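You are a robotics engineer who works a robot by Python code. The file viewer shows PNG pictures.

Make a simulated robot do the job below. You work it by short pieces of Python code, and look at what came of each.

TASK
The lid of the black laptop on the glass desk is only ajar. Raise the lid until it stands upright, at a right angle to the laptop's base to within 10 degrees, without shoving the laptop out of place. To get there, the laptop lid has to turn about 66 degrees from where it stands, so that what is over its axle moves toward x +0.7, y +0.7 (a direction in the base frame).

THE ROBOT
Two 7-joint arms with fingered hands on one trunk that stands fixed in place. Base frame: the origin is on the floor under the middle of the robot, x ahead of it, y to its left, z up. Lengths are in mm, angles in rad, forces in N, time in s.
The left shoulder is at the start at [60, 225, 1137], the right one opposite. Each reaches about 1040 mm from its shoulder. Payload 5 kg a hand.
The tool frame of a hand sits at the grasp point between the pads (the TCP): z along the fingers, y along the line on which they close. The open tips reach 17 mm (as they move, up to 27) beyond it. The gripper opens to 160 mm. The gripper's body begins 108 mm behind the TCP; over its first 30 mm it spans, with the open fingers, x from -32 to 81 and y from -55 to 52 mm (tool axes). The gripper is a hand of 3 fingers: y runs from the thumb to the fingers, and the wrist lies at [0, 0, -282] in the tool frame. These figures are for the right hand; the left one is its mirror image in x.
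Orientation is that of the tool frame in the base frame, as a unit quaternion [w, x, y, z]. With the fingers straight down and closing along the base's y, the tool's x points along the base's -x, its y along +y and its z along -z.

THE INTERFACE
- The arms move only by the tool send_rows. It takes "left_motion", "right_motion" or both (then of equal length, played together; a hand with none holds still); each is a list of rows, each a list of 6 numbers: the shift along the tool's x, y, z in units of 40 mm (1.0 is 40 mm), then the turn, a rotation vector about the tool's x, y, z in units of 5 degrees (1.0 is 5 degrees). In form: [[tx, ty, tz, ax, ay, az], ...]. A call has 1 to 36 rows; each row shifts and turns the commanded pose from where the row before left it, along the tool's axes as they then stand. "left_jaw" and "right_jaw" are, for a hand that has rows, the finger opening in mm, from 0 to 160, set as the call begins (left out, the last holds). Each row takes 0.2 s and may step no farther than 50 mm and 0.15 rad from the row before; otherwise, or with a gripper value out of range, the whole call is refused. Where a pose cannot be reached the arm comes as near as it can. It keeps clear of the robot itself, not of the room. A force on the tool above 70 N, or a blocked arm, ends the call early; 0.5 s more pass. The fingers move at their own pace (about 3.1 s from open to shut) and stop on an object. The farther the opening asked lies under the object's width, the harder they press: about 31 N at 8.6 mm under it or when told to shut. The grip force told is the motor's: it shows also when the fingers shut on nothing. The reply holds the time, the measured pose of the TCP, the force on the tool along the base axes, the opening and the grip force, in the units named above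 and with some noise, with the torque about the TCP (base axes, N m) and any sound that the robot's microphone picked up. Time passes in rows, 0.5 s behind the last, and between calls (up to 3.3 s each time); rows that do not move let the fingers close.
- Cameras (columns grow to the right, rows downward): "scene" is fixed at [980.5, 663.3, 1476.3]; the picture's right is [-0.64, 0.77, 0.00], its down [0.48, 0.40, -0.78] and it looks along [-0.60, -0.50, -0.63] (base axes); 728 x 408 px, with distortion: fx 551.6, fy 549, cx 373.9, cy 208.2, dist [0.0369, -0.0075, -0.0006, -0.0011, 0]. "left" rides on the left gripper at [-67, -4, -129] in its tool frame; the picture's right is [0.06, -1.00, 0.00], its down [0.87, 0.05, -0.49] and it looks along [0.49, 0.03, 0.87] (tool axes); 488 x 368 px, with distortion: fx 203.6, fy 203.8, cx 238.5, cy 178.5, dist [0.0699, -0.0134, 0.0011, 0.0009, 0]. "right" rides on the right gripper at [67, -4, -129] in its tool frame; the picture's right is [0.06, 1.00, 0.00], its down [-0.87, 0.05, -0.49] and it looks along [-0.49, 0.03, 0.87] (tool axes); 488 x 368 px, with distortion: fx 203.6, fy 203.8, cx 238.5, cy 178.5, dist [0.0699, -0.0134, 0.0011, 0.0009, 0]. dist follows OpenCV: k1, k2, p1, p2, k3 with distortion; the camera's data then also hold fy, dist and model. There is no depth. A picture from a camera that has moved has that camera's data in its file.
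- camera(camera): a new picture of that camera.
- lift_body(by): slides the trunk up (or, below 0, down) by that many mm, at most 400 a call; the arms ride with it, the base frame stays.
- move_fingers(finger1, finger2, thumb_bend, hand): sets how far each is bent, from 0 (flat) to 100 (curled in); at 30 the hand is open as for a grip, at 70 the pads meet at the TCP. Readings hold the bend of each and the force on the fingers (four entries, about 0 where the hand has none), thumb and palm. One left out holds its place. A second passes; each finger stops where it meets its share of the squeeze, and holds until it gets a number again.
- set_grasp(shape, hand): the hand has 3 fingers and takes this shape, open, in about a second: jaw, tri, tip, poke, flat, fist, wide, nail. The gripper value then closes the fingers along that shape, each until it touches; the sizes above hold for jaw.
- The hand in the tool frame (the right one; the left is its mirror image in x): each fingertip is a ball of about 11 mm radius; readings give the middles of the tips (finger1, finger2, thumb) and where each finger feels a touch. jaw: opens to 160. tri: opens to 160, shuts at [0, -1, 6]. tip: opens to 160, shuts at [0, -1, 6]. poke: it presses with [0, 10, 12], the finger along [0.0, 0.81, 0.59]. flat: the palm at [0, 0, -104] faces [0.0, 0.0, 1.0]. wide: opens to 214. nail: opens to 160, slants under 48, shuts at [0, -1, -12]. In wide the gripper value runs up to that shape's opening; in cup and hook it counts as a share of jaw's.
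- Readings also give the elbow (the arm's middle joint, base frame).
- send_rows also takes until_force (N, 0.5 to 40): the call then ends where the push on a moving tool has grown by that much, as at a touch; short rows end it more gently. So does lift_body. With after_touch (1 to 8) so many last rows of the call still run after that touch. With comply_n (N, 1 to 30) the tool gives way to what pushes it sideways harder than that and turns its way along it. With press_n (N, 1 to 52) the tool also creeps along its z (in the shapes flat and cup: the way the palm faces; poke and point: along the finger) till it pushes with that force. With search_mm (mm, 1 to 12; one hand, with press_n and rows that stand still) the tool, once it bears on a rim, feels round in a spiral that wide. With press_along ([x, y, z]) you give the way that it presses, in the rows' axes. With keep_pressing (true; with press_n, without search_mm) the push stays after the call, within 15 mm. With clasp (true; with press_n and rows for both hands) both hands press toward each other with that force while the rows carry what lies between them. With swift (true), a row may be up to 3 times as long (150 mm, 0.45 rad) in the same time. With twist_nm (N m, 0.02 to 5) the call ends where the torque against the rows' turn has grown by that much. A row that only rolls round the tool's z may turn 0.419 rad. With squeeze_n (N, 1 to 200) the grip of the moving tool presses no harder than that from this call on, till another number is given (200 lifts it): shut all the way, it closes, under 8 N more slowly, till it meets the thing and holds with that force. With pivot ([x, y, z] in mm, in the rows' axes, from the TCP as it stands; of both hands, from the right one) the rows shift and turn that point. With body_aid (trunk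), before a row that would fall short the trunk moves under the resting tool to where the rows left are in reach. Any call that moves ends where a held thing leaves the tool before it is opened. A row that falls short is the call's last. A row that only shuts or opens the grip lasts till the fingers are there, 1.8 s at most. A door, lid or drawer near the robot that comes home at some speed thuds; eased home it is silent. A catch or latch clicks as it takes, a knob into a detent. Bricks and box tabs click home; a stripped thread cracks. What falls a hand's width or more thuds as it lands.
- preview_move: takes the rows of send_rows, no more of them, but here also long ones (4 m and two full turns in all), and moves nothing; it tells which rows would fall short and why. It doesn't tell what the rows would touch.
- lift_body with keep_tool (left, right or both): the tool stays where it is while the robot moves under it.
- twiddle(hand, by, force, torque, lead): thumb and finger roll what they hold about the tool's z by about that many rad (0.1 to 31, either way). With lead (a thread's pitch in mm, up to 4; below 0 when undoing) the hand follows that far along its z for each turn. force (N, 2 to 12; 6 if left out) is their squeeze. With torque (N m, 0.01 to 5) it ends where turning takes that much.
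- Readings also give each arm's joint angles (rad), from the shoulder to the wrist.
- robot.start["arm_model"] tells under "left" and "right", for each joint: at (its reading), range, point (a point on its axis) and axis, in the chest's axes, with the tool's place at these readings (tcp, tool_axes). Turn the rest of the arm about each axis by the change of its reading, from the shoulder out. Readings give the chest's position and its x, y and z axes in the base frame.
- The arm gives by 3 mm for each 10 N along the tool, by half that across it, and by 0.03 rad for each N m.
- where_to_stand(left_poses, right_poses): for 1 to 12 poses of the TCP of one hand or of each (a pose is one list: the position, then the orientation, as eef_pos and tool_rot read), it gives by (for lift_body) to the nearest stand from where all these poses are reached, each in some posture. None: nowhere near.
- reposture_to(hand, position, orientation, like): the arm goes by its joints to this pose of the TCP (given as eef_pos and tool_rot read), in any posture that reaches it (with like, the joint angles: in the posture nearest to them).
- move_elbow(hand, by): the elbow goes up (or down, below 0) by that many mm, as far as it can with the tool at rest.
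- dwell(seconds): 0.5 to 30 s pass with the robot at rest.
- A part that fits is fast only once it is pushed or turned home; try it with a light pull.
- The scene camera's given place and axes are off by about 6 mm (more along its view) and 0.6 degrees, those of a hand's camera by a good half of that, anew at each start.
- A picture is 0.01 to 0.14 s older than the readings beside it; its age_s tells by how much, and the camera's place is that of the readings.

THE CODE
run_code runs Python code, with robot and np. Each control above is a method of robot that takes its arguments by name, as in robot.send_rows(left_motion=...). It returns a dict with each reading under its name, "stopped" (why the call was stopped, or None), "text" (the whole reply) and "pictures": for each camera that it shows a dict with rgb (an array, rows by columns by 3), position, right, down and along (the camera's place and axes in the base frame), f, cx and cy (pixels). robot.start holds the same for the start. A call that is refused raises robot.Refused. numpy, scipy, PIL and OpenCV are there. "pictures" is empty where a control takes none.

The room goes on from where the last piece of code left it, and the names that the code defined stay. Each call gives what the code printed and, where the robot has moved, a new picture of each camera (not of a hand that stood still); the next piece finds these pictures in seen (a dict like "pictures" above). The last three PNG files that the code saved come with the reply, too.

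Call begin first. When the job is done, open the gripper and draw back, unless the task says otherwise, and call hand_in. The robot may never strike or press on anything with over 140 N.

Request:
begin()

```text
The code runs in /workdir/runs/start0.
time_s: 0.0
left_eef_pos: [485.1, 426.7, 1192.6]
left_tool_rot: [0.0, 0.0, 1.0, 0.0]
left_wrist_force: [-0.4, -0.5, 0.3]
left_wrist_torque: [-0.03, -0.01, -0.04]
left_finger_gap: 159.9
left_finger_force: 0.0
left_shape: jaw
left_bend: [30.0, 30.0, 30.0]
left_finger forces: [0.0, 0.0, 0.0, 0.0, 0.0, 0.0]
left_fingertips: [[-15.1, 91.7, 5.7], [15.1, 90.9, 5.8], [0.1, -92.1, 5.3]]
left_joint angles: [0.166, 0.093, -0.007, 1.616, -0.848, 1.653, 0.958]
left_elbow: [134.4, 373.4, 1503.2]
right_eef_pos: [530.2, 46.5, 1139.5]
right_tool_rot: [0.0, 0.001, 1.0, 0.0]
right_wrist_force: [0.0, 1.0, 0.5]
right_wrist_torque: [0.04, -0.05, 0.02]
right_finger_gap: 160.2
right_finger_force: 0.1
right_shape: jaw
right_bend: [30.0, 30.0, 30.0]
right_finger forces: [0.0, 0.0, 0.1, 0.0, 0.0, 0.1]
right_fingertips: [[14.8, 90.4, 6.9], [-15.1, 90.2, 7.4], [-0.3, -92.3, 5.5]]
right_joint angles: [-0.623, 0.6, 0.033, 1.473, -0.761, 1.548, -1.255]
right_elbow: [272.4, -187.2, 1477.0]
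trunk travel left (down, up): [-525.0, 65.0]
chest position: [0.4, 0.7, 1137.0]
chest axes: [[1.0, 0.0002, -0.0001], [-0.0002, 1.0, -0.0001], [0.0001, 0.0001, 1.0]]
at 0 s; pictures: scene, right, left
```

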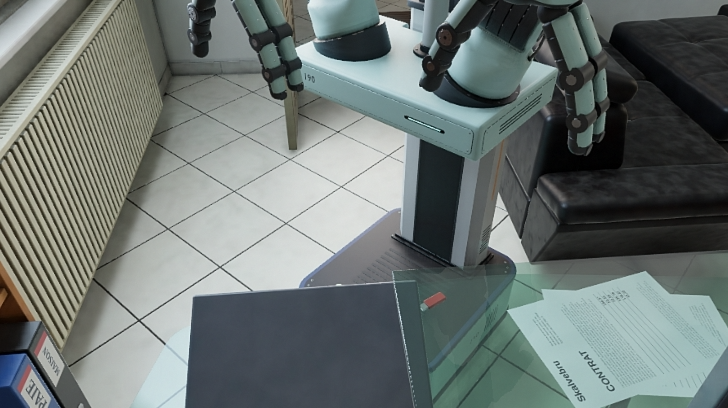

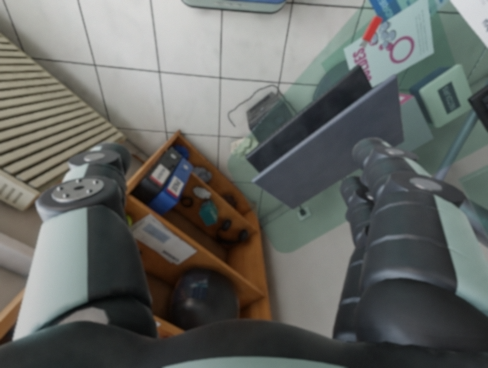

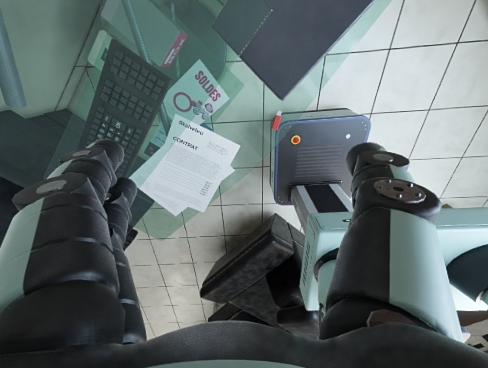

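```python
from PIL import Image
import cv2
st=robot.start
print(st.keys())
for k,p in st['pictures'].items():
    print(k,{a:b for a,b in p.items() if a!='rgb'})
    im=Image.fromarray(p['rgb']); im.resize((im.width*3,im.height*3),Image.LANCZOS).save(f's_{k}.png')
print(st['arm_model'])
```

```text
dict_keys(['stopped', 'text', 'time_s', 'left_eef_pos', 'left_tool_rot', 'left_wrist_force', 'left_wrist_torque', 'left_finger_gap', 'left_finger_force', 'left_shape', 'left_bend', 'left_finger forces', 'left_fingertips', 'left_joint angles', 'left_elbow', 'right_eef_pos', 'right_tool_rot', 'right_wrist_force', 'right_wrist_torque', 'right_finger_gap', 'right_finger_force', 'right_shape', 'right_bend', 'right_finger forces', 'right_fingertips', 'right_joint angles', 'right_elbow', 'trunk travel left (down, up)', 'chest position', 'chest axes', 'pictures', 'arm_model'])
scene {'position': array([ 980.5,  663.3, 1476.3]), 'right': array([-0.6417,  0.767 ,  0.    ]), 'down': array([ 0.482 ,  0.4033, -0.7779]), 'along': array([-0.5966, -0.4991, -0.6284]), 'f': 551.6, 'cx': 373.9, 'cy': 208.2, 'fy': 549.0, 'dist': array([ 0.0369, -0.0075, -0.0006, -0.0011,  0.    ]), 'model': 'radial', 'age_s': 0.046}
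right {'position': array([ 462.8,   43.9, 1267.7]), 'right': array([-0.0604,  0.9982,  0.0012]), 'down': array([0.8696, 0.052 , 0.491 ]), 'along': array([ 0.4901,  0.0308, -0.8711]), 'f': 203.6, 'cx': 238.5, 'cy': 178.5, 'fy': 203.8, 'dist': array([ 0.0699, -0.0134,  0.0011,  0.0009,  0.    ]), 'model': 'radial', 'age_s': 0.018}
left {'position': array([ 550.6,  423.1, 1321.4]), 'right': array([-6.210e-02, -9.981e-01,  5.000e-04]), 'down': array([-0.8691,  0.0543,  0.4916]), 'along': array([-0.4906,  0.0301, -0.8708]), 'f': 203.6, 'cx': 238.5, 'cy': 178.5, 'fy': 203.8, 'dist': array([ 0.0699, -0.0134,  0.0011,  0.0009,  0.    ]), 'model': 'radial', 'age_s': 0.044}
{'left': {'at': [0.16598, 0.09268, -0.00611, 1.61687, -0.8484, 1.6537, 0.95888], 'range': [[-2.25147, 2.25147], [-1.46608, 2.05949], [-2.56563, 2.56563], [0.03491, 2.56563], [-2.86234, 2.86234], [-2.86234, 2.86234], [-3.00197, 3.00197]], 'point': [[59.9, 166.1, -160.3], [59.9, 224.7, 0.1], [70.9, 267.5, 112.2], [134.7, 372.6, 368.1], [250.3, 399.3, 382.7], [484.8, 426.2, 337.5], [484.8, 426.2, 267.5]], 'axis': [[-0.0001, 0.3428, 0.9394], [-0.1652, 0.9265, -0.3381], [-0.0912, -0.3557, -0.9302], [-0.1712, 0.9257, -0.3372], [-0.9758, -0.112, 0.188], [-0.4975, 0.7087, 0.5003], [0.0, -0.0001, 1.0]], 'slides': [False, False, False, False, False, False, False], 'tcp': [484.8, 426.2, 55.8], 'tool_axes': [[-1.0, -0.0002, 0.0], [-0.0002, 1.0, 0.0001], [0.0, 0.0001, -1.0]]}, 'right': {'at': [-0.62308, 0.60057, 0.03316, 1.47219, -0.76009, 1.54758, -1.25507], 'range': [[-2.25147, 2.25147], [-1.46608, 2.05949], [-2.56563, 2.56563], [0.03491, 2.56563], [-2.86234, 2.86234], [-2.86234, 2.86234], [-3.00197, 3.00197]], 'point': [[59.9, -166.4, -160.4], [59.9, -225.0, 0.1], [115.2, -221.7, 107.1], [269.5, -188.1, 342.9], [363.1, -113.8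, 348.5], [529.4, 47.2, 284.3], [529.4, 47.3, 214.3]], 'axis': [[0.0001, 0.343, -0.9393], [-0.5835, 0.7628, 0.2785], [0.4588, 0.0267, 0.8881], [-0.6055, 0.741, 0.2905], [0.6923, 0.6704, -0.267], [-0.268, 0.8239, -0.4995], [-0.0001, 0.0008, -1.0]], 'slides': [False, False, False, False, False, False, False], 'tcp': [529.4, 47.5, 2.6], 'tool_axes': [[-1.0, 0.0011, 0.0001], [0.0011, 1.0, 0.0008], [-0.0001, 0.0008, -1.0]]}}
at 0 s; pictures: s_right.png, s_left.png
```

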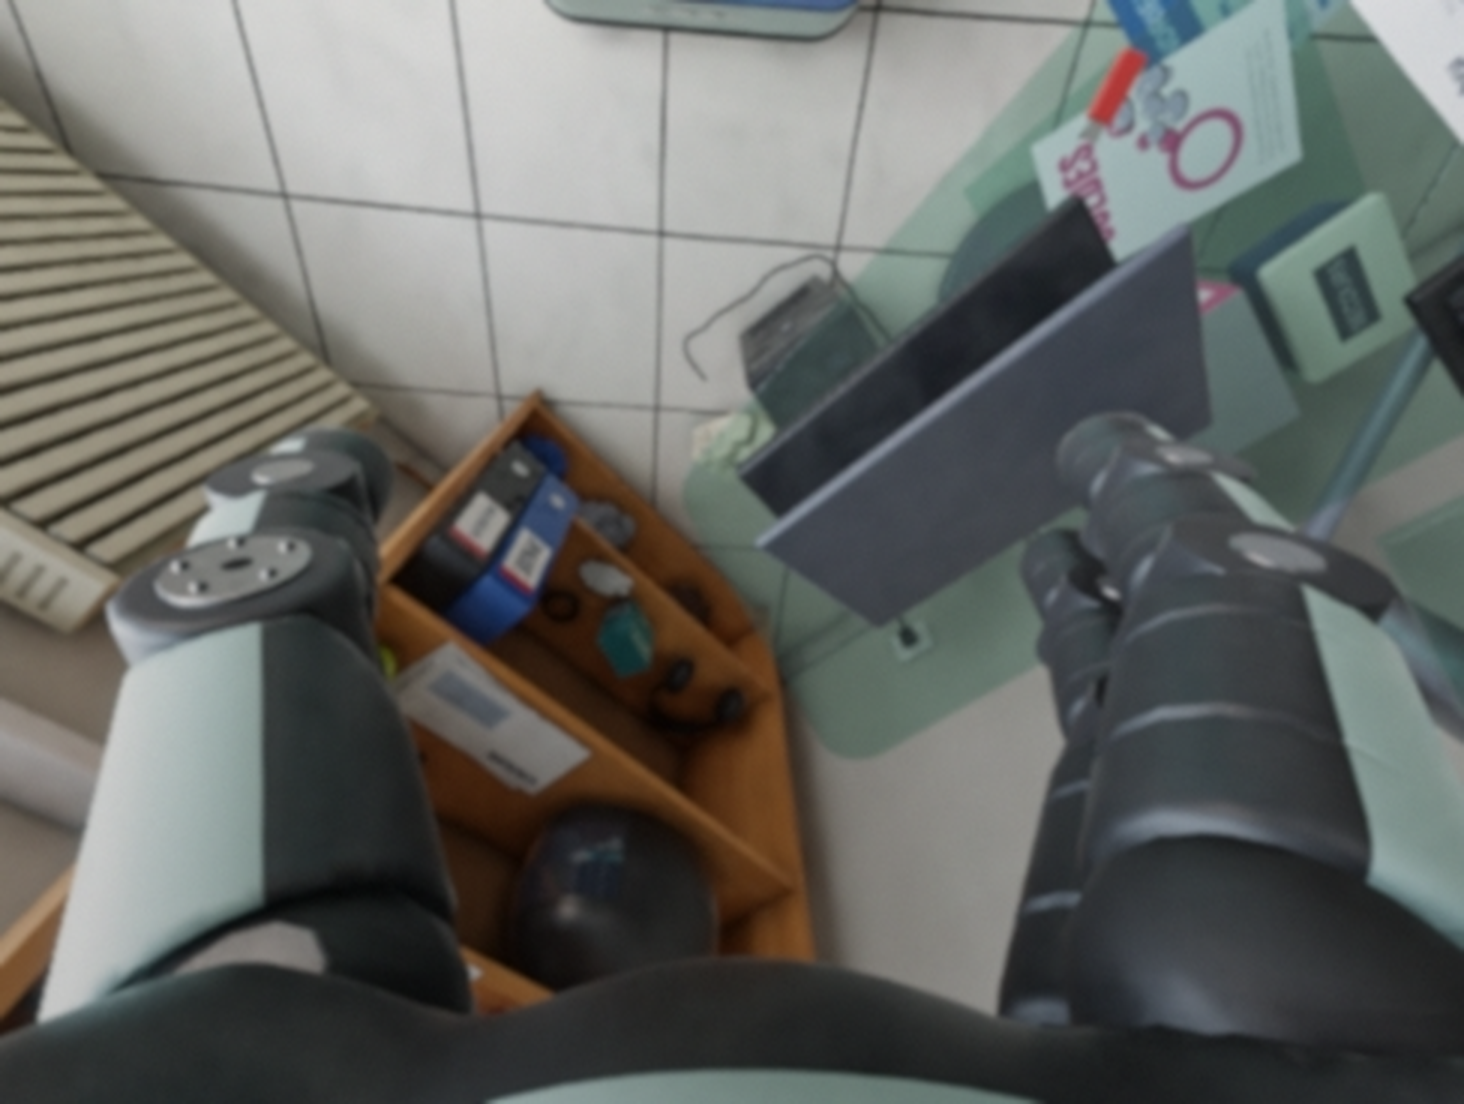

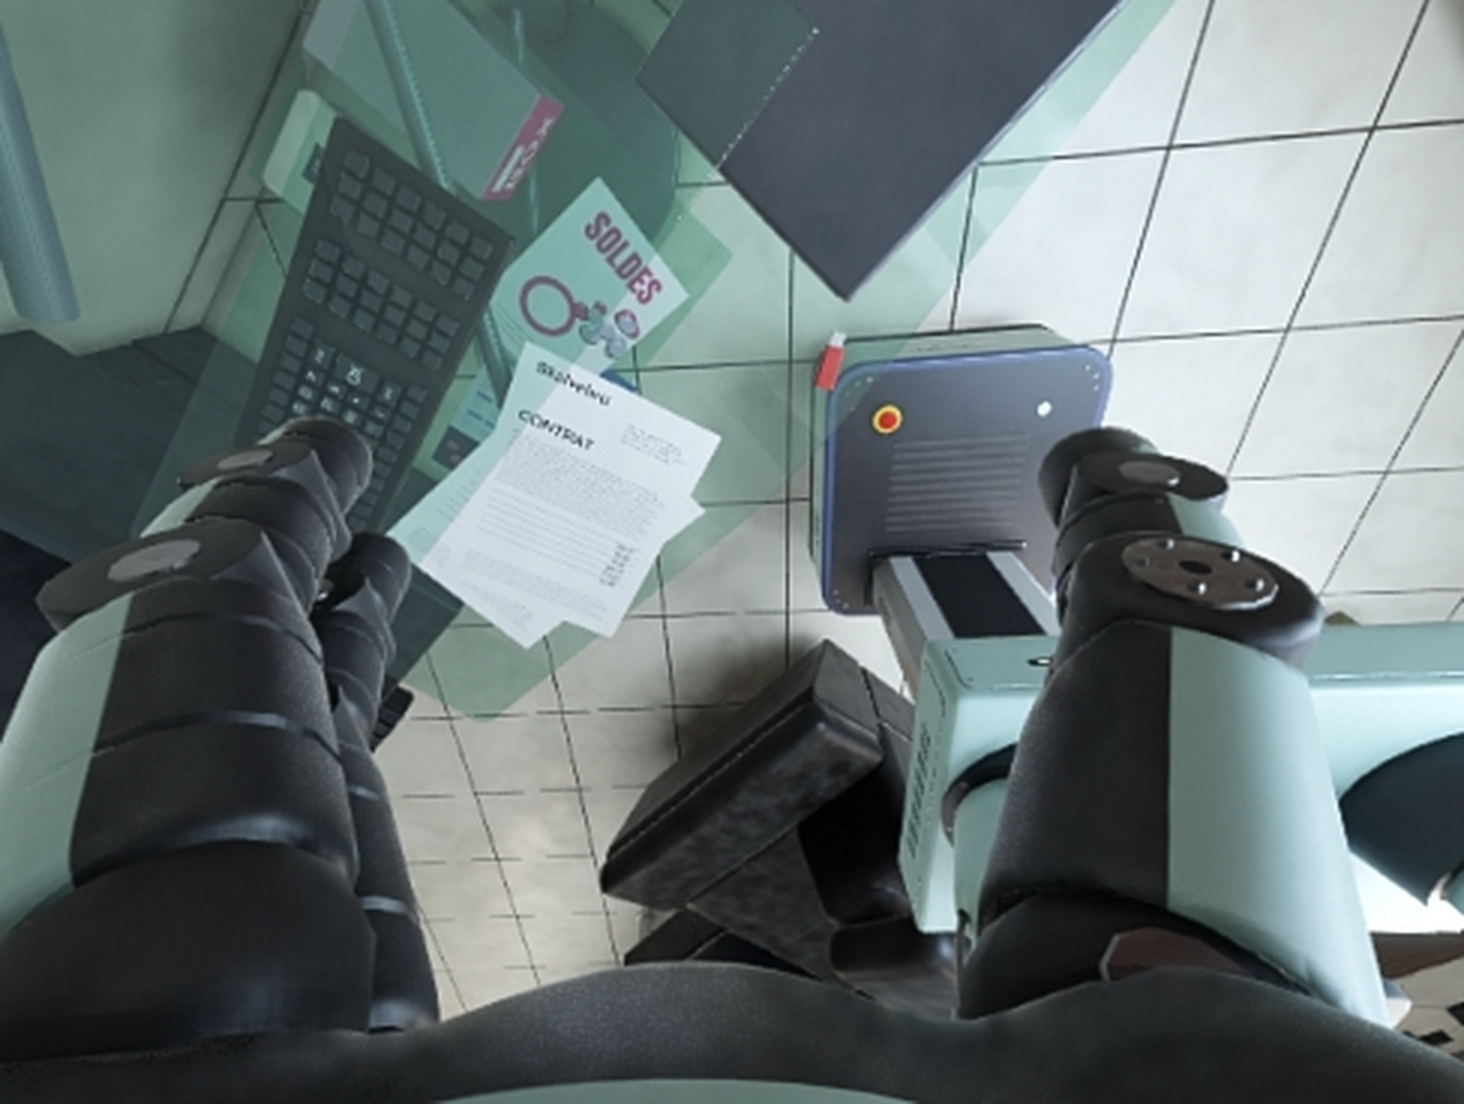

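View /workdir/runs/start0/s_scene.png

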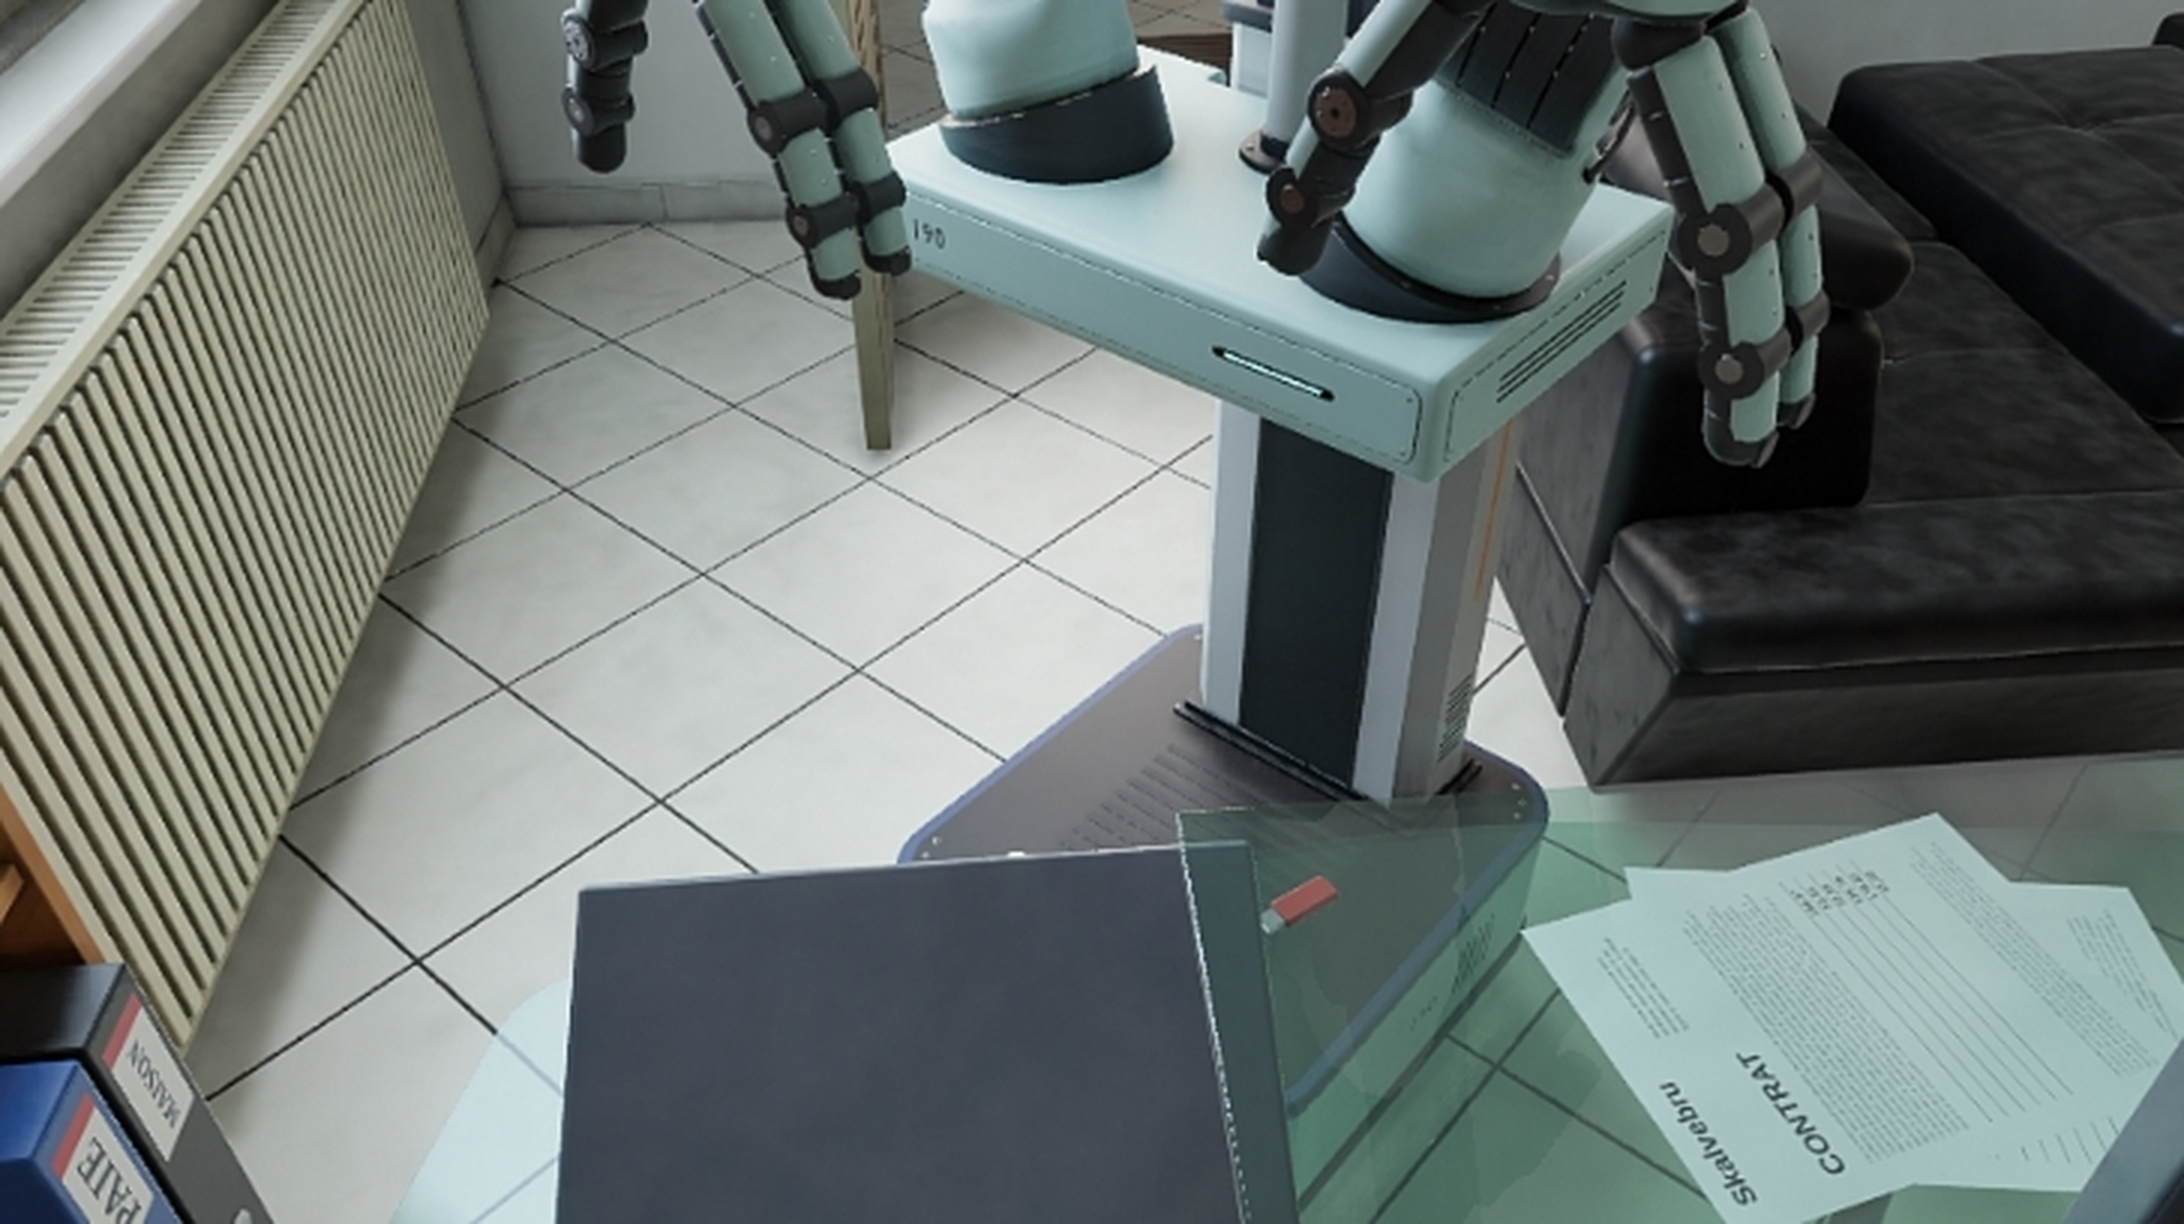

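```python
from scipy.spatial.transform import Rotation as Rot
from scipy.optimize import least_squares
np.set_printoptions(precision=1,suppress=True,linewidth=150)
def K(p): return np.array([[p['f'],0,p['cx']],[0,p.get('fy',p['f']),p['cy']],[0,0,1.]])
def ray(p,u,v):
    n=cv2.undistortPoints(np.array([[[u,v]]],float),K(p),np.array(p['dist'],float))[0,0]
    d=n[0]*p['right']+n[1]*p['down']+p['along']
    return np.array(p['position'],float), d/np.linalg.norm(d)
def proj(p,X):
    X=np.atleast_2d(X).astype(float)-p['position']
    c=np.c_[X@p['right'],X@p['down'],X@p['along']]
    uv,_=cv2.projectPoints(c,np.zeros(3),np.zeros(3),K(p),np.array(p['dist'],float))
    return uv[:,0]
def tri(obs):
    A=np.zeros((3,3));b=np.zeros(3)
    rs=[ray(*o) for o in obs]
    for o,d in rs:
        M=np.eye(3)-np.outer(d,d);A+=M;b+=M@o
    X=np.linalg.solve(A,b)
    return X,[round(float(np.linalg.norm(np.cross(X-o,d))),1) for o,d in rs]
def onz(p,u,v,z):
    o,d=ray(p,u,v); return o+d*(z-o[2])/d[2]
P0=st['pictures'];S,R,L=P0['scene'],P0['right'],P0['left']
def o3(p,u,v,s=3): return (p,(u+.5)/s-.5,(v+.5)/s-.5)
print('A',tri([o3(S,1248,843),o3(L,848,300),o3(R,1187,228)]))
print('B',tri([o3(S,580,890),o3(R,757,545)]))
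print('C',tri([o3(L,638,80),o3(R,1212,420)]))
print('usb',tri([o3(S,1305,900),o3(L,828,368),o3(R,1118,85)]))
print('paper',tri([o3(S,1522,932),o3(L,720,438)]))
print('glasscorner',tri([o3(S,1180,812),o3(L,815,30)]))
for z in (740,760,780):
    print(z,onz(*o3(R,1080,197),z),onz(*o3(R,738,470),z),onz(*o3(R,880,625),z),onz(*o3(R,1212,420),z))
```

```text
A (array([473.4, 328.7, 840.7]), [3.0, 2.4, 0.8])
B (array([714.7,  88.9, 839.1]), [5.6, 5.6])
C (array([617.9, 477.6, 746.2]), [1.4, 1.4])
usb (array([393.2, 320.8, 721.2]), [4.5, 3.4, 2.2])
paper (array([329.6, 430.6, 718.6]), [3.0, 3.0])
glasscorner (array([601.3, 378.4, 995.4]), [1.6, 1.6])
740 [458.  311.5 740. ] [687.4  78.3 740. ] [857.8 244.  740. ] [618.4 483.  740. ]
760 [458.2 301.4 760. ] [678.9  77.  760. ] [842.8 236.5 760. ] [612.5 466.3 760. ]
780 [458.3 291.2 780. ] [670.4  75.7 780. ] [827.8 228.9 780. ] [606.6 449.7 780. ]
at 0 s; pictures: none, as the robot has not moved
```

```python
nv=np.array([1,1,0])/2**.5; sv=np.array([-1,1,0])/2**.5; Z=np.array([0,0,1.])
def nsz(X): return np.array([X@nv,X@sv,X[2]])
def W(n,s,z): return n*nv+s*sv+z*Z
for nm,ob in dict(maison=[o3(S,150,1075),o3(R,480,522)],paie=[o3(S,100,1170),o3(R,530,555)],pane=[o3(S,1180,812),o3(L,815,30),o3(R,1378,540)]).items():
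    X,e=tri(ob);print(nm,X,nsz(X),e)
print(proj(R,[601,378,995])*3)
for uv in [(1250,1224),(2184,750)]: print(nsz(onz(*o3(S,*uv),995)))
print(nsz(onz(*o3(L,720,165),995)))
def q2R(q): return Rot.from_quat([q[1],q[2],q[3],q[0]]).as_matrix()
def R2q(M):
    q=Rot.from_matrix(M).as_quat(); return [float(q[3]),float(q[0]),float(q[1]),float(q[2])]
last=st
def pose(h,r=None):
    r=r or last
    return np.array(r[h+'_eef_pos'],float),q2R(r[h+'_tool_rot'])
def rows_through(p,M,poses):
    rows=[]
    for p2,M2 in poses:
        t=M.T@(p2-p)/40; w=np.degrees(Rot.from_matrix(M.T@M2).as_rotvec())/5
        rows.append([float(x) for x in np.r_[t,w]]); p,M=p2,M2
    return rows
def line(p,M,p2,M2,step=25,ang=0.08):
    w=Rot.from_matrix(M.T@M2).as_rotvec()
    N=int(max(1,np.ceil(np.linalg.norm(p2-p)/step),np.ceil(np.linalg.norm(w)/ang)))
    return [(p+(p2-p)*k/N,M@Rot.from_rotvec(w*k/N).as_matrix()) for k in range(1,N+1)]
def show(r,h='right'):
    p,M=pose(h,r)
    print('t',r['time_s'],'stopped',r['stopped'],'nsz',nsz(p),'F',r[h+'_wrist_force'],'gap',r[h+'_finger_gap'],'ff',r[h+'_finger forces'],'elbow',r[h+'_elbow'],'q',r[h+'_joint angles'])
def tool(pitch,flip=False):
    # tool z points along +n, pitched down by pitch deg; fingers on the upper/back side unless flip
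    a=np.radians(pitch); z=nv*np.cos(a)-Z*np.sin(a); y=nv*np.sin(a)+Z*np.cos(a)
    if flip: y=-y
    return np.c_[np.cross(y,z),y,z]
p,M=pose('right')
for flip in (False,True):
    ps=[list(W(567-110,-300,889))+R2q(tool(24,flip)),list(W(585,-300,832))+R2q(tool(24,flip)),list(W(660,-300,920))+R2q(tool(57,flip)),list(W(778,-300,955))+R2q(tool(90,flip)),list(W(778,-300,1060))+R2q(tool(90,flip))]
    print(flip,robot.where_to_stand(right_poses=[[float(x) for x in a] for a in ps])['text'])
```

```text
maison [ 870.8 -250.7  549. ] [ 438.5 -793.1  549. ] [8.2, 8.2]
paie [ 920.6 -192.6  554.5] [ 514.8 -787.1  554.5] [14.1, 14.1]
pane [600.5 377.5 993. ] [ 691.5 -157.7  993. ] [1.9, 2.1, 1.0]
[[1383.1  543.7]]
[ 875.9 -158.   995. ]
[691.5 263.8 995. ]
[692.2 -96.8 995. ]
False by: None
True by: None
at 0 s; pictures: scene
```

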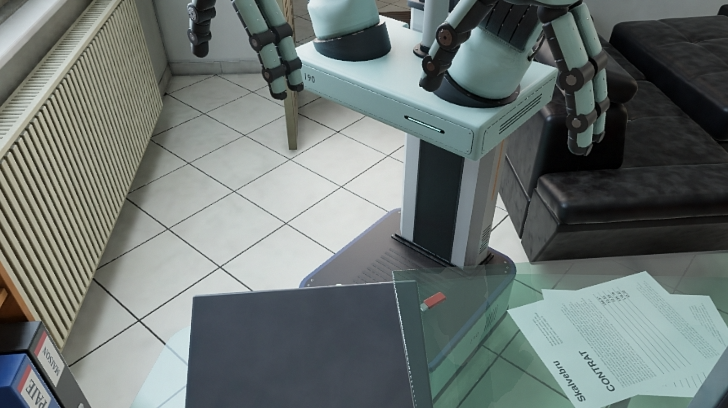

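```python
def PZ(p,M): return [float(x) for x in list(p)+R2q(M)]
for h in ('right','left'):
  for flip in (False,True):
    out=[]
    for (n,z,pt) in [(457,889,24),(520,860,24),(585,832,24),(585,832,45),(660,920,57),(778,955,90),(778,1060,90)]:
        r=robot.where_to_stand(**{h+'_poses':[PZ(W(n,-300,z),tool(pt,flip))]})
        out.append(r.get('by'))
    print(h,flip,out)
print(r['text'])
```

```text
right False [0.0, 0.0, 0.0, 0.0, 0.0, None, None]
right True [0.0, 0.0, 0.0, 0.0, 0.0, None, None]
left False [0.0, 0.0, 0.0, 0.0, -200.0, 0.0, None]
left True [0.0, 0.0, 0.0, 0.0, -200.0, 0.0, None]
by: None
at 0 s; pictures: scene
```

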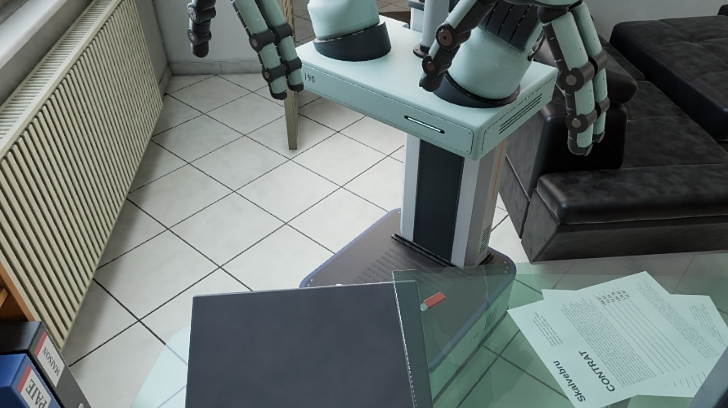

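```python
p,M=pose('right')
T1=(W(430,-300,930),tool(28))
path=line(p,M,*T1)
r=robot.preview_move(right_motion=rows_through(p,M,path));print(len(path),r['text'])
# with arc
arc=[(W(520,-300,865),tool(20)),(W(595,-300,850),tool(20)),(W(640,-300,910),tool(28)),(W(710,-300,955),tool(35)),(W(790,-300,975),tool(42)),(W(700,-300,1020),tool(42))]
r=robot.preview_move(right_motion=rows_through(p,M,path+arc));print(r['text'])
print({k:v for k,v in r.items() if k not in('text','pictures')})
```

```text
17 every row is in reach
right fingertips at the last pose, as now bent (base frame): [[539.0, 138.0, 1006.0], [560.0, 117.0, 1006.0], [488.0, 66.0, 847.0]]
every row is in reach
right fingertips at the last pose, as now bent (base frame): [[742.0, 341.0, 1083.0], [763.0, 320.0, 1083.0], [666.0, 243.0, 949.0]]
{'stopped': None, 'every row is in reach': '', 'right fingertips at the last pose, as now bent (base frame)': [[742.0, 341.0, 1083.0], [763.0, 320.0, 1083.0], [666.0, 243.0, 949.0]]}
at 0 s; pictures: scene
```

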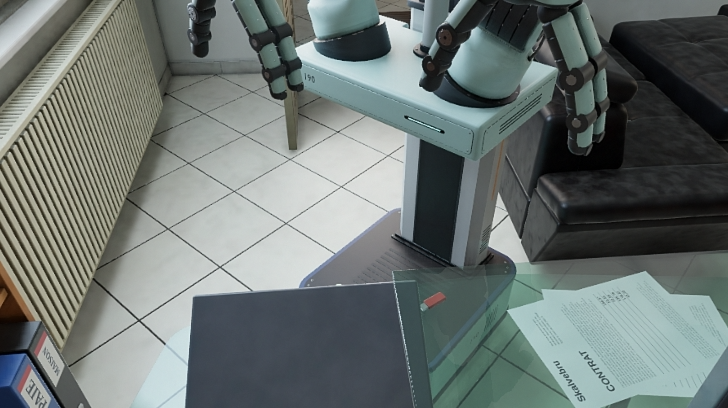

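```python
def go(h,p2,M2,step=25,ang=0.07,**kw):
    global last
    p,M=pose(h)
    r=robot.send_rows(**{h+'_motion':rows_through(p,M,line(p,M,p2,M2,step,ang))},**kw)
    last=r; show(r,h); return r
def big(p,name,s=3):
    im=Image.fromarray(p['rgb']); im.resize((im.width*s,im.height*s),Image.LANCZOS).save(name)
r=go('right',*T1,step=15,ang=0.05)
print(r['text'])
V1=robot.camera(camera='right')['pictures']['right']; big(V1,'v1.png')
```

```text
t 6.0 stopped None nsz [ 431.9 -298.8  930. ] F [0.5, 0.1, 0.4] gap 160.3 ff [0.1, 0.0, 0.0, 0.0, 0.0, 0.1] elbow [372.9, -226.5, 1384.6] q [-0.248, 0.859, 0.124, 2.477, 0.171, -1.203, -0.164]
time_s: 6.0
left_eef_pos: [485.0, 426.8, 1192.5]
left_tool_rot: [0.0, 0.0, 1.0, 0.0]
left_wrist_force: [-0.8, -0.5, 0.2]
left_wrist_torque: [-0.03, -0.04, 0.01]
left_finger_gap: 159.9
left_finger_force: 0.0
left_shape: jaw
left_bend: [30.0, 30.0, 30.0]
left_finger forces: [0.0, 0.0, 0.0, 0.1, 0.0, 0.0]
left_fingertips: [[-15.1, 91.7, 5.7], [15.1, 90.9, 5.8], [0.1, -92.1, 5.3]]
left_joint angles: [0.166, 0.093, -0.007, 1.618, -0.848, 1.653, 0.958]
left_elbow: [134.4, 373.4, 1503.2]
right_eef_pos: [516.7, 94.1, 930.0]
right_tool_rot: [0.199, 0.328, 0.792, 0.476]
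right_wrist_force: [0.5, 0.1, 0.4]
right_wrist_torque: [-0.01, 0.02, 0.01]
right_finger_gap: 160.3
right_finger_force: 0.1
right_shape: jaw
right_bend: [30.0, 30.0, 30.0]
right_finger forces: [0.1, 0.0, 0.0, 0.0, 0.0, 0.1]
right_fingertips: [[15.0, 90.1, 6.2], [-15.3, 89.7, 5.6], [-0.3, -92.3, 5.5]]
right_joint angles: [-0.248, 0.859, 0.124, 2.477, 0.171, -1.203, -0.164]
right_elbow: [372.9, -226.5, 1384.6]
right joints allow a turn about the tool's z of: [4.887, -4.363]
trunk travel left (down, up): [-525.0, 65.0]
chest position: [0.2, 0.7, 1137.0]
chest axes: [[1.0, 0.0, 0.0001], [0.0, 1.0, -0.0001], [-0.0001, 0.0001, 1.0]]
at 6 s; pictures: scene, right, v1.png
```

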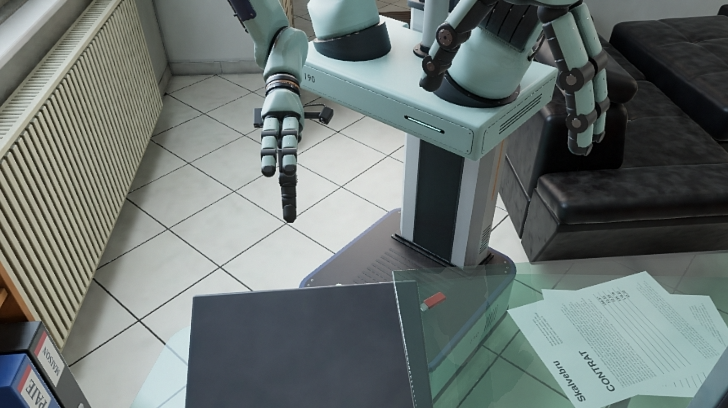

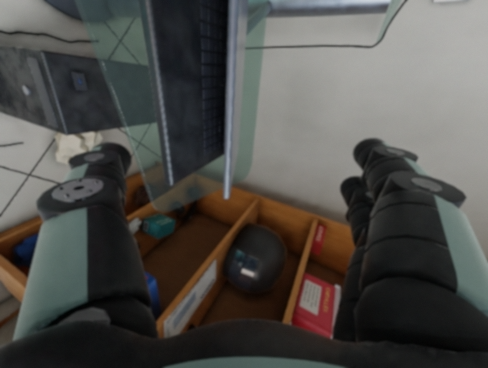

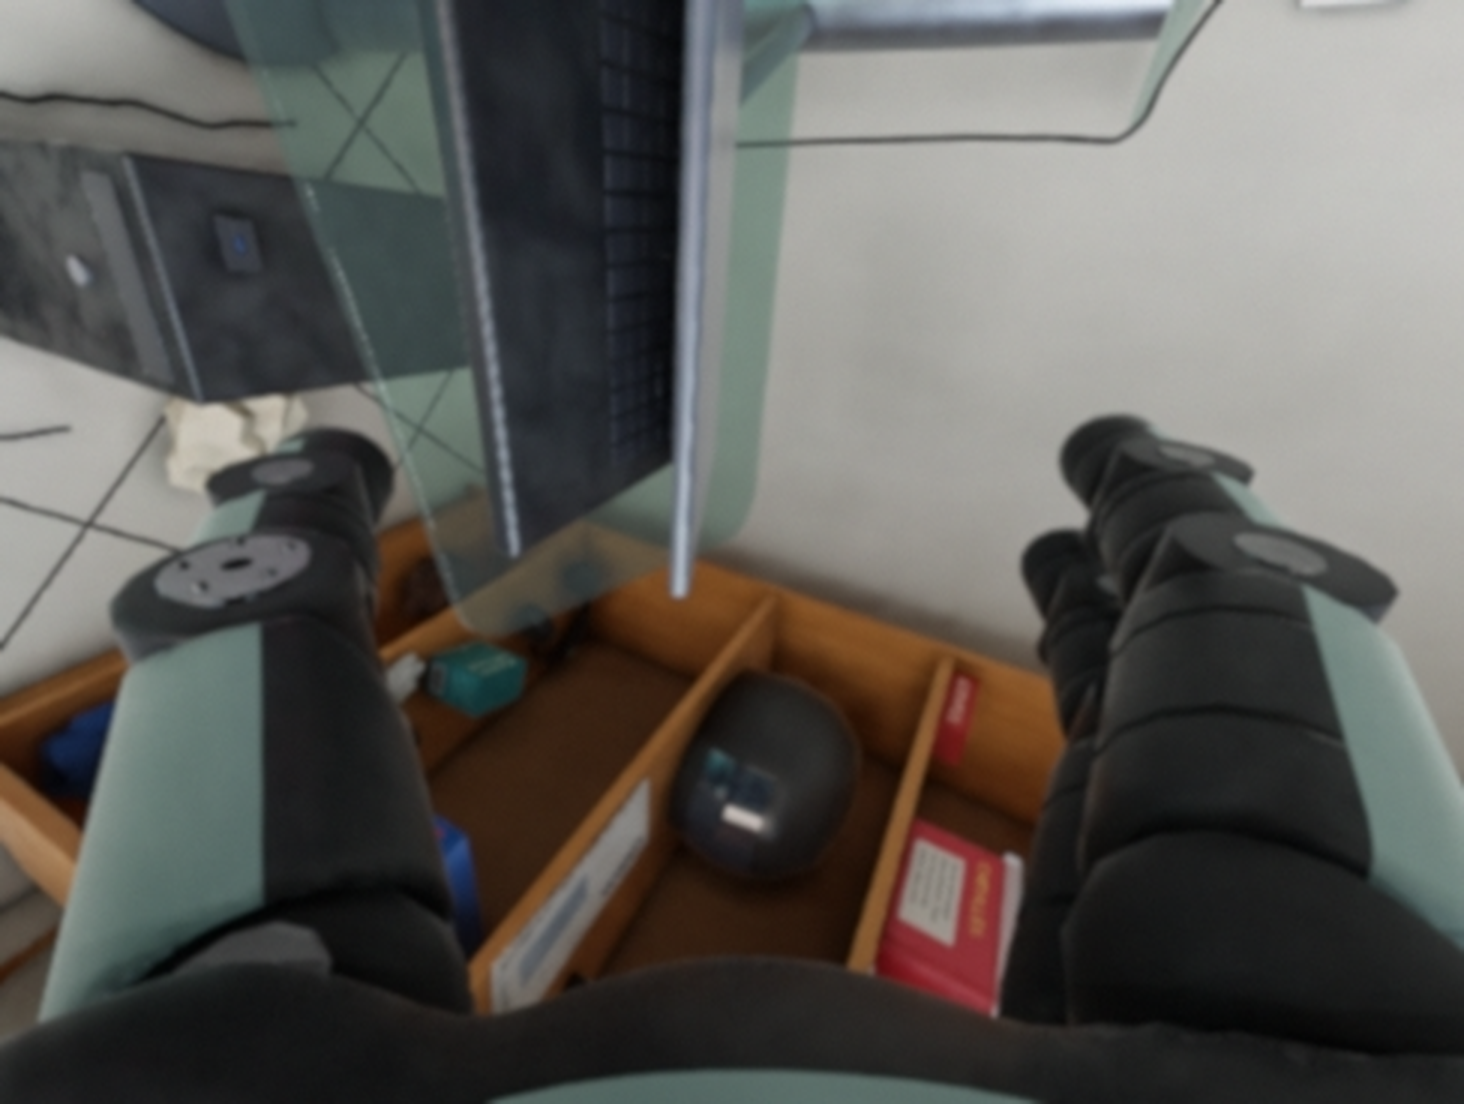

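```python
for nm,ob in dict(B=[o3(V1,686,597),o3(R,757,545),o3(S,580,890)],B2=[o3(V1,686,597),o3(R,757,545)],baseFR=[o3(V1,515,557),o3(R,738,470)]).items():
    X,e=tri(ob);print(nm,nsz(X),e)
def crop(p,box,s,name,pts=None,gamma=0.7):
    im=(255*(p['rgb']/255.)**gamma).astype(np.uint8)
    x0,y0,x1,y1=box
    c=cv2.resize(im[y0:y1,x0:x1],None,fx=s,fy=s,interpolation=cv2.INTER_CUBIC)
    if pts is not None:
        for seg in pts:
            uv=(proj(p,seg)-[x0,y0]+.5)*s-.5
            cv2.polylines(c,[np.round(uv).astype(np.int32)],False,(255,255,0),1)
    Image.fromarray(c).save(name)
crop(R,(235,50,425,220),7,'c1.png')
crop(L,(195,0,395,130),7,'c2.png')
```

```text
B [ 569.6 -441.4  842.2] [2.4, 6.1, 5.8]
B2 [ 562.6 -433.6  848.6] [0.1, 0.1]
baseFR [ 539.  -429.8  745.4] [0.8, 0.8]
at 6 s; pictures: c1.png, c2.png
```

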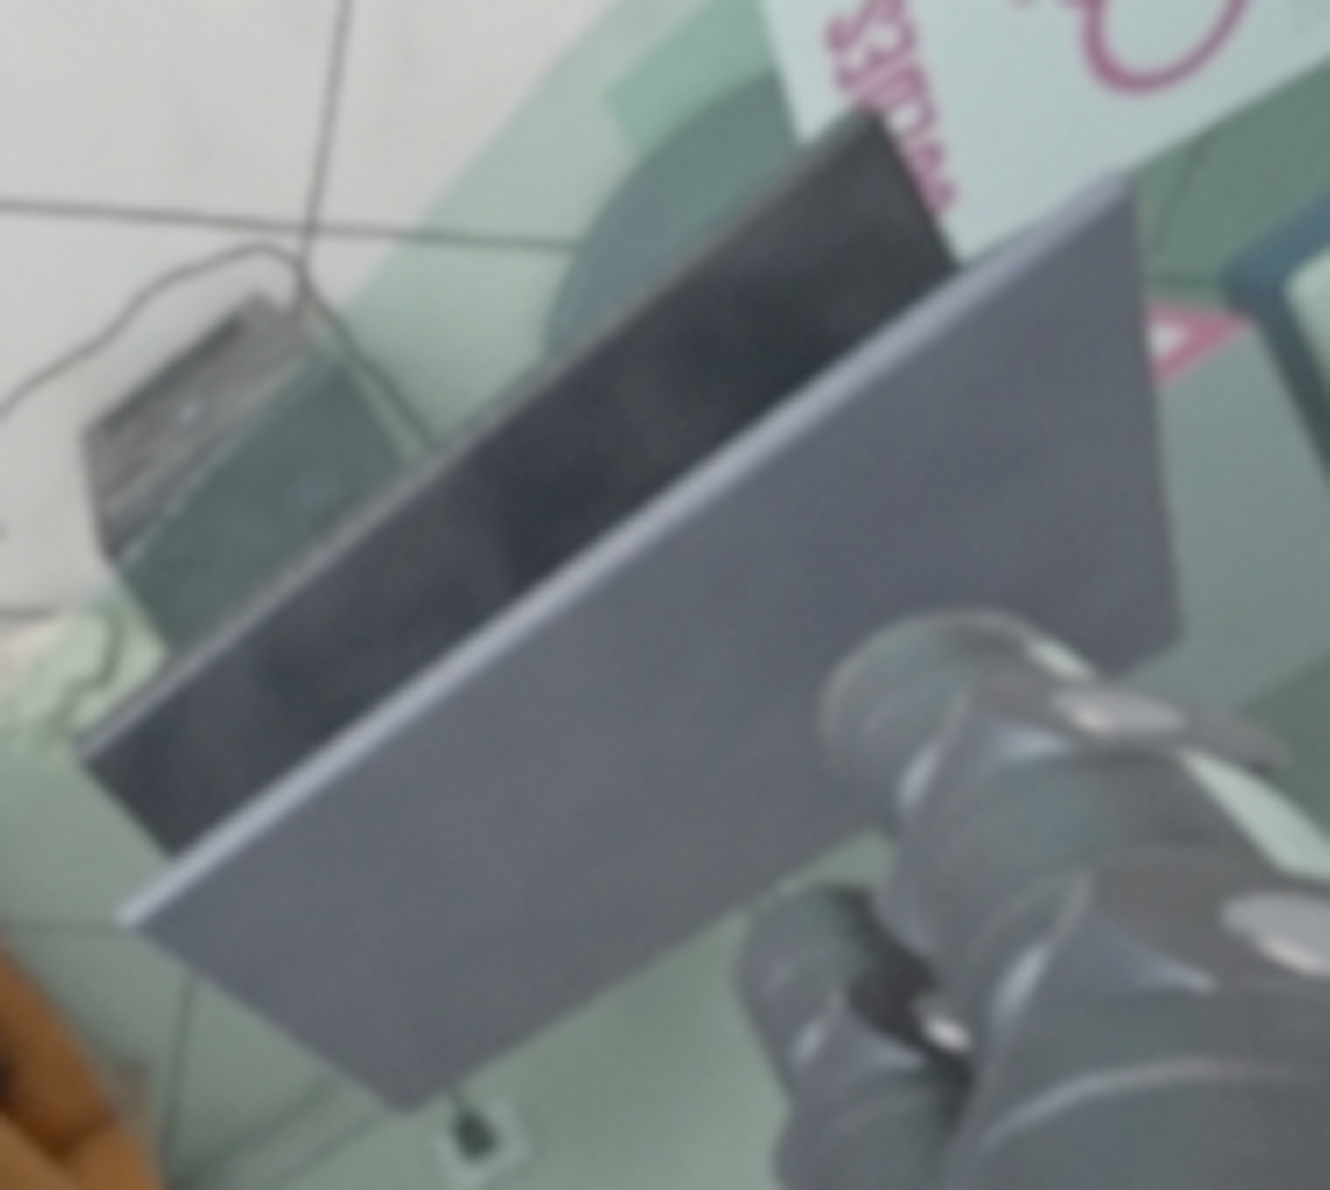

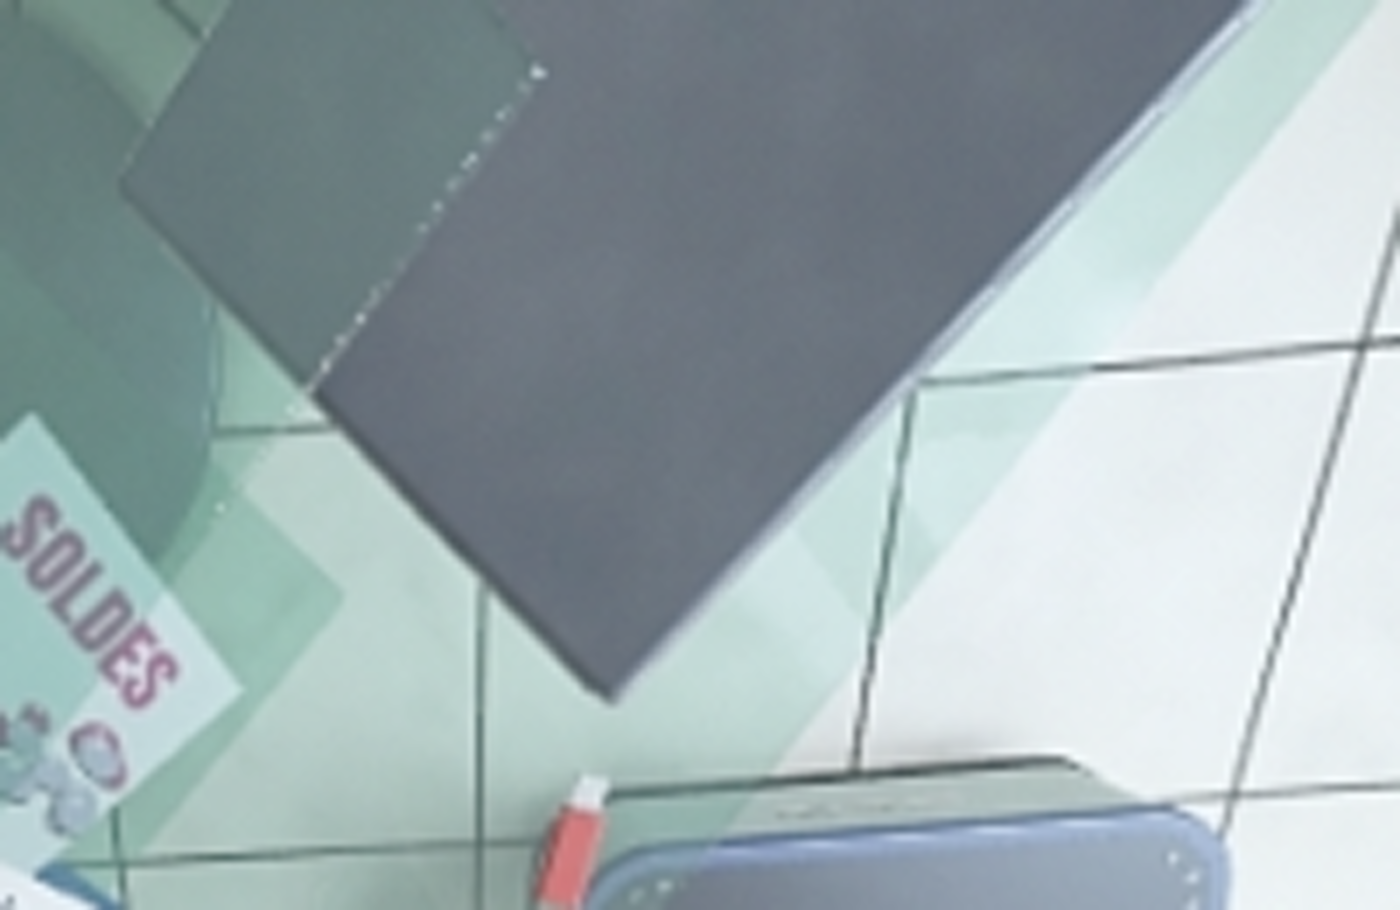

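```python
def oc(x0,y0,s,u,v): return (x0+(u+.5)/s-.5,y0+(v+.5)/s-.5)
def model(x,th=None):
    n0,s0,z0,yaw,w,Ln,t0=x[:7]
    th=np.radians(t0 if th is None else th); a=np.radians(45+yaw)
    N=np.array([np.cos(a),np.sin(a),0]);Sx=np.array([-np.sin(a),np.cos(a),0]);H=W(n0,s0,z0)
    u=-N*np.cos(th)+Z*np.sin(th); o=N*np.sin(th)+Z*np.cos(th); t=7
    d={}
    for k,sg in (('L',1),('R',-1)):
        h=H+sg*w/2*Sx
        d['hi'+k]=h; d['ho'+k]=h+o*t; d['fi'+k]=h+u*Ln; d['fo'+k]=h+u*Ln+o*t; d['b'+k]=h-N*Ln
    return d
def adj(p,c):
    q=dict(p); B=np.c_[p['right'],p['down'],p['along']]
    B2=B@Rot.from_rotvec(np.radians(c[3:])).as_matrix()
    q['position']=p['position']+B@c[:3]; q['right'],q['down'],q['along']=B2.T
    return q
cr=lambda u,v:oc(235,50,7,u,v); cl=lambda u,v:oc(195,0,7,u,v); c3=lambda u,v:oc(0,0,3,u,v)
OBS=[('R',R,'foL',cr(1133,183)),('R',R,'fiL',cr(1120,170)),('R',R,'foR',cr(130,927)),('R',R,'fiR',cr(118,915)),('R',R,'hoL',cr(1183,635)),('R',R,'hoR',cr(403,1115)),('R',R,'bL',cr(875,112)),('R',R,'bR',cr(85,765)),
('L',L,'foL',cl(608,695)),('L',L,'hoL',cl(120,183)),('S',S,'foL',c3(1248,846)),('S',S,'foR',c3(580,892)),('R',V1,'foR',c3(688,597)),('R',V1,'fiR',c3(671,597)),('R',V1,'bR',c3(518,555))]
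CI={'R':0,'L':1,'S':2}
def res(x):
    d=model(x); r=[]
    for c,p,k,uv in OBS:
        q=adj(p,x[7+6*CI[c]:13+6*CI[c]]); r+=list((proj(q,d[k])[0]-uv)/0.6)
    for c,i in CI.items():
        sc=1 if c=='S' else .55
        r+=list(x[7+6*i:13+6*i]/(sc*np.array([4,4,7,.4,.4,.4])))
    return np.array(r)
f=least_squares(res,np.r_[775,-270,742,0,335,232,24,np.zeros(18)])
X0=f.x;print(X0[:7]);print(X0[7:].reshape(3,6));print(res(X0)[:2*len(OBS)].reshape(-1,2).T*.6)
print('sd',np.sqrt(np.diag(np.linalg.inv(f.jac.T@f.jac)))[:7])
for k,v in model(X0).items(): print(k,nsz(v))
```

```text
[ 773.3 -269.8  736.     0.2  338.5  230.    25.2]
[[-2.3  1.2 -2.4  0.1 -0.2 -0. ]
 [ 1.2  0.9 -0.8 -0.1  0.1  0. ]
 [ 1.2  0.4  7.9 -0.   0.3 -0. ]]
[[ 0.4 -0.7 -0.2  0.6 -0.4  0.5  1.2 -1.5  0.4 -0.2 -0.2  0.2 -1.1  0.6  0.1]
 [ 0.4  0.7  0.6  0.2  0.1 -0.  -1.3 -0.5  0.1  0.1  0.  -0.  -0.9 -1.2  1.9]]
sd [2.6 2.1 3.1 0.2 2.3 2.  0.2]
hiL [ 772.8 -100.5  736. ]
hoL [ 775.7 -100.5  742.3]
fiL [ 564.7 -101.2  834. ]
foL [ 567.7 -101.2  840.4]
bL [ 542.8 -101.3  736. ]
hiR [ 773.8 -439.1  736. ]
hoR [ 776.8 -439.1  742.3]
fiR [ 565.8 -439.7  834. ]
foR [ 568.8 -439.7  840.4]
bR [ 543.8 -439.8  736. ]
at 6 s; pictures: none, as the robot has not moved
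```

```python
SS=-285
r=go('right',W(470,SS,890),tool(17),step=6,ang=0.03,right_jaw=90)
last=robot.dwell(seconds=1.0);show(last);print(last['right_fingertips'],last['right_bend'])
def tips(r=None,h='right'):
    r=r or last;p,M=pose(h,r); return np.array([nsz(p+M@np.array(t)) for t in r[h+'_fingertips']])
print(tips())
V2=robot.camera(camera='right')['pictures']['right']
def edges(d): 
    def seg(a,b): return np.linspace(d[a],d[b],15)
    return [seg(*e) for e in [('foL','foR'),('fiL','fiR'),('foL','hoL'),('foR','hoR'),('hoL','hoR'),('bL','bR'),('bL','hiL'),('bR','hiR')]]
crop(adj(V2,X0[7:13]),(0,0,488,368),3,'v2.png',edges(model(X0)))
```

```text
t 8.4 stopped None nsz [ 468.  -283.8  890.8] F [0.1, 0.1, -0.9] gap 89.4 ff [0.1, 0.1, 0.0, 0.0, 0.0, 0.0] elbow [434.9, -205.2, 1282.8] q [-0.161, 1.145, 0.161, 2.353, 0.155, -1.564, -0.108]
t 9.4 stopped None nsz [ 468.  -283.9  890.6] F [0.0, -0.2, 0.8] gap 89.4 ff [0.0, 0.0, 0.0, 0.0, 0.0, 0.0] elbow [434.9, -205.2, 1282.8] q [-0.161, 1.145, 0.161, 2.353, 0.154, -1.564, -0.108]
[[15.1, 55.0, 6.5], [-15.4, 54.5, 6.1], [0.0, -56.2, 5.1]] [48.0, 48.0, 48.0]
[[ 490.4 -268.6  941.2]
 [ 490.  -299.1  940.9]
 [ 456.4 -284.   835.4]]
at 9 s; pictures: scene, right, v2.png
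```

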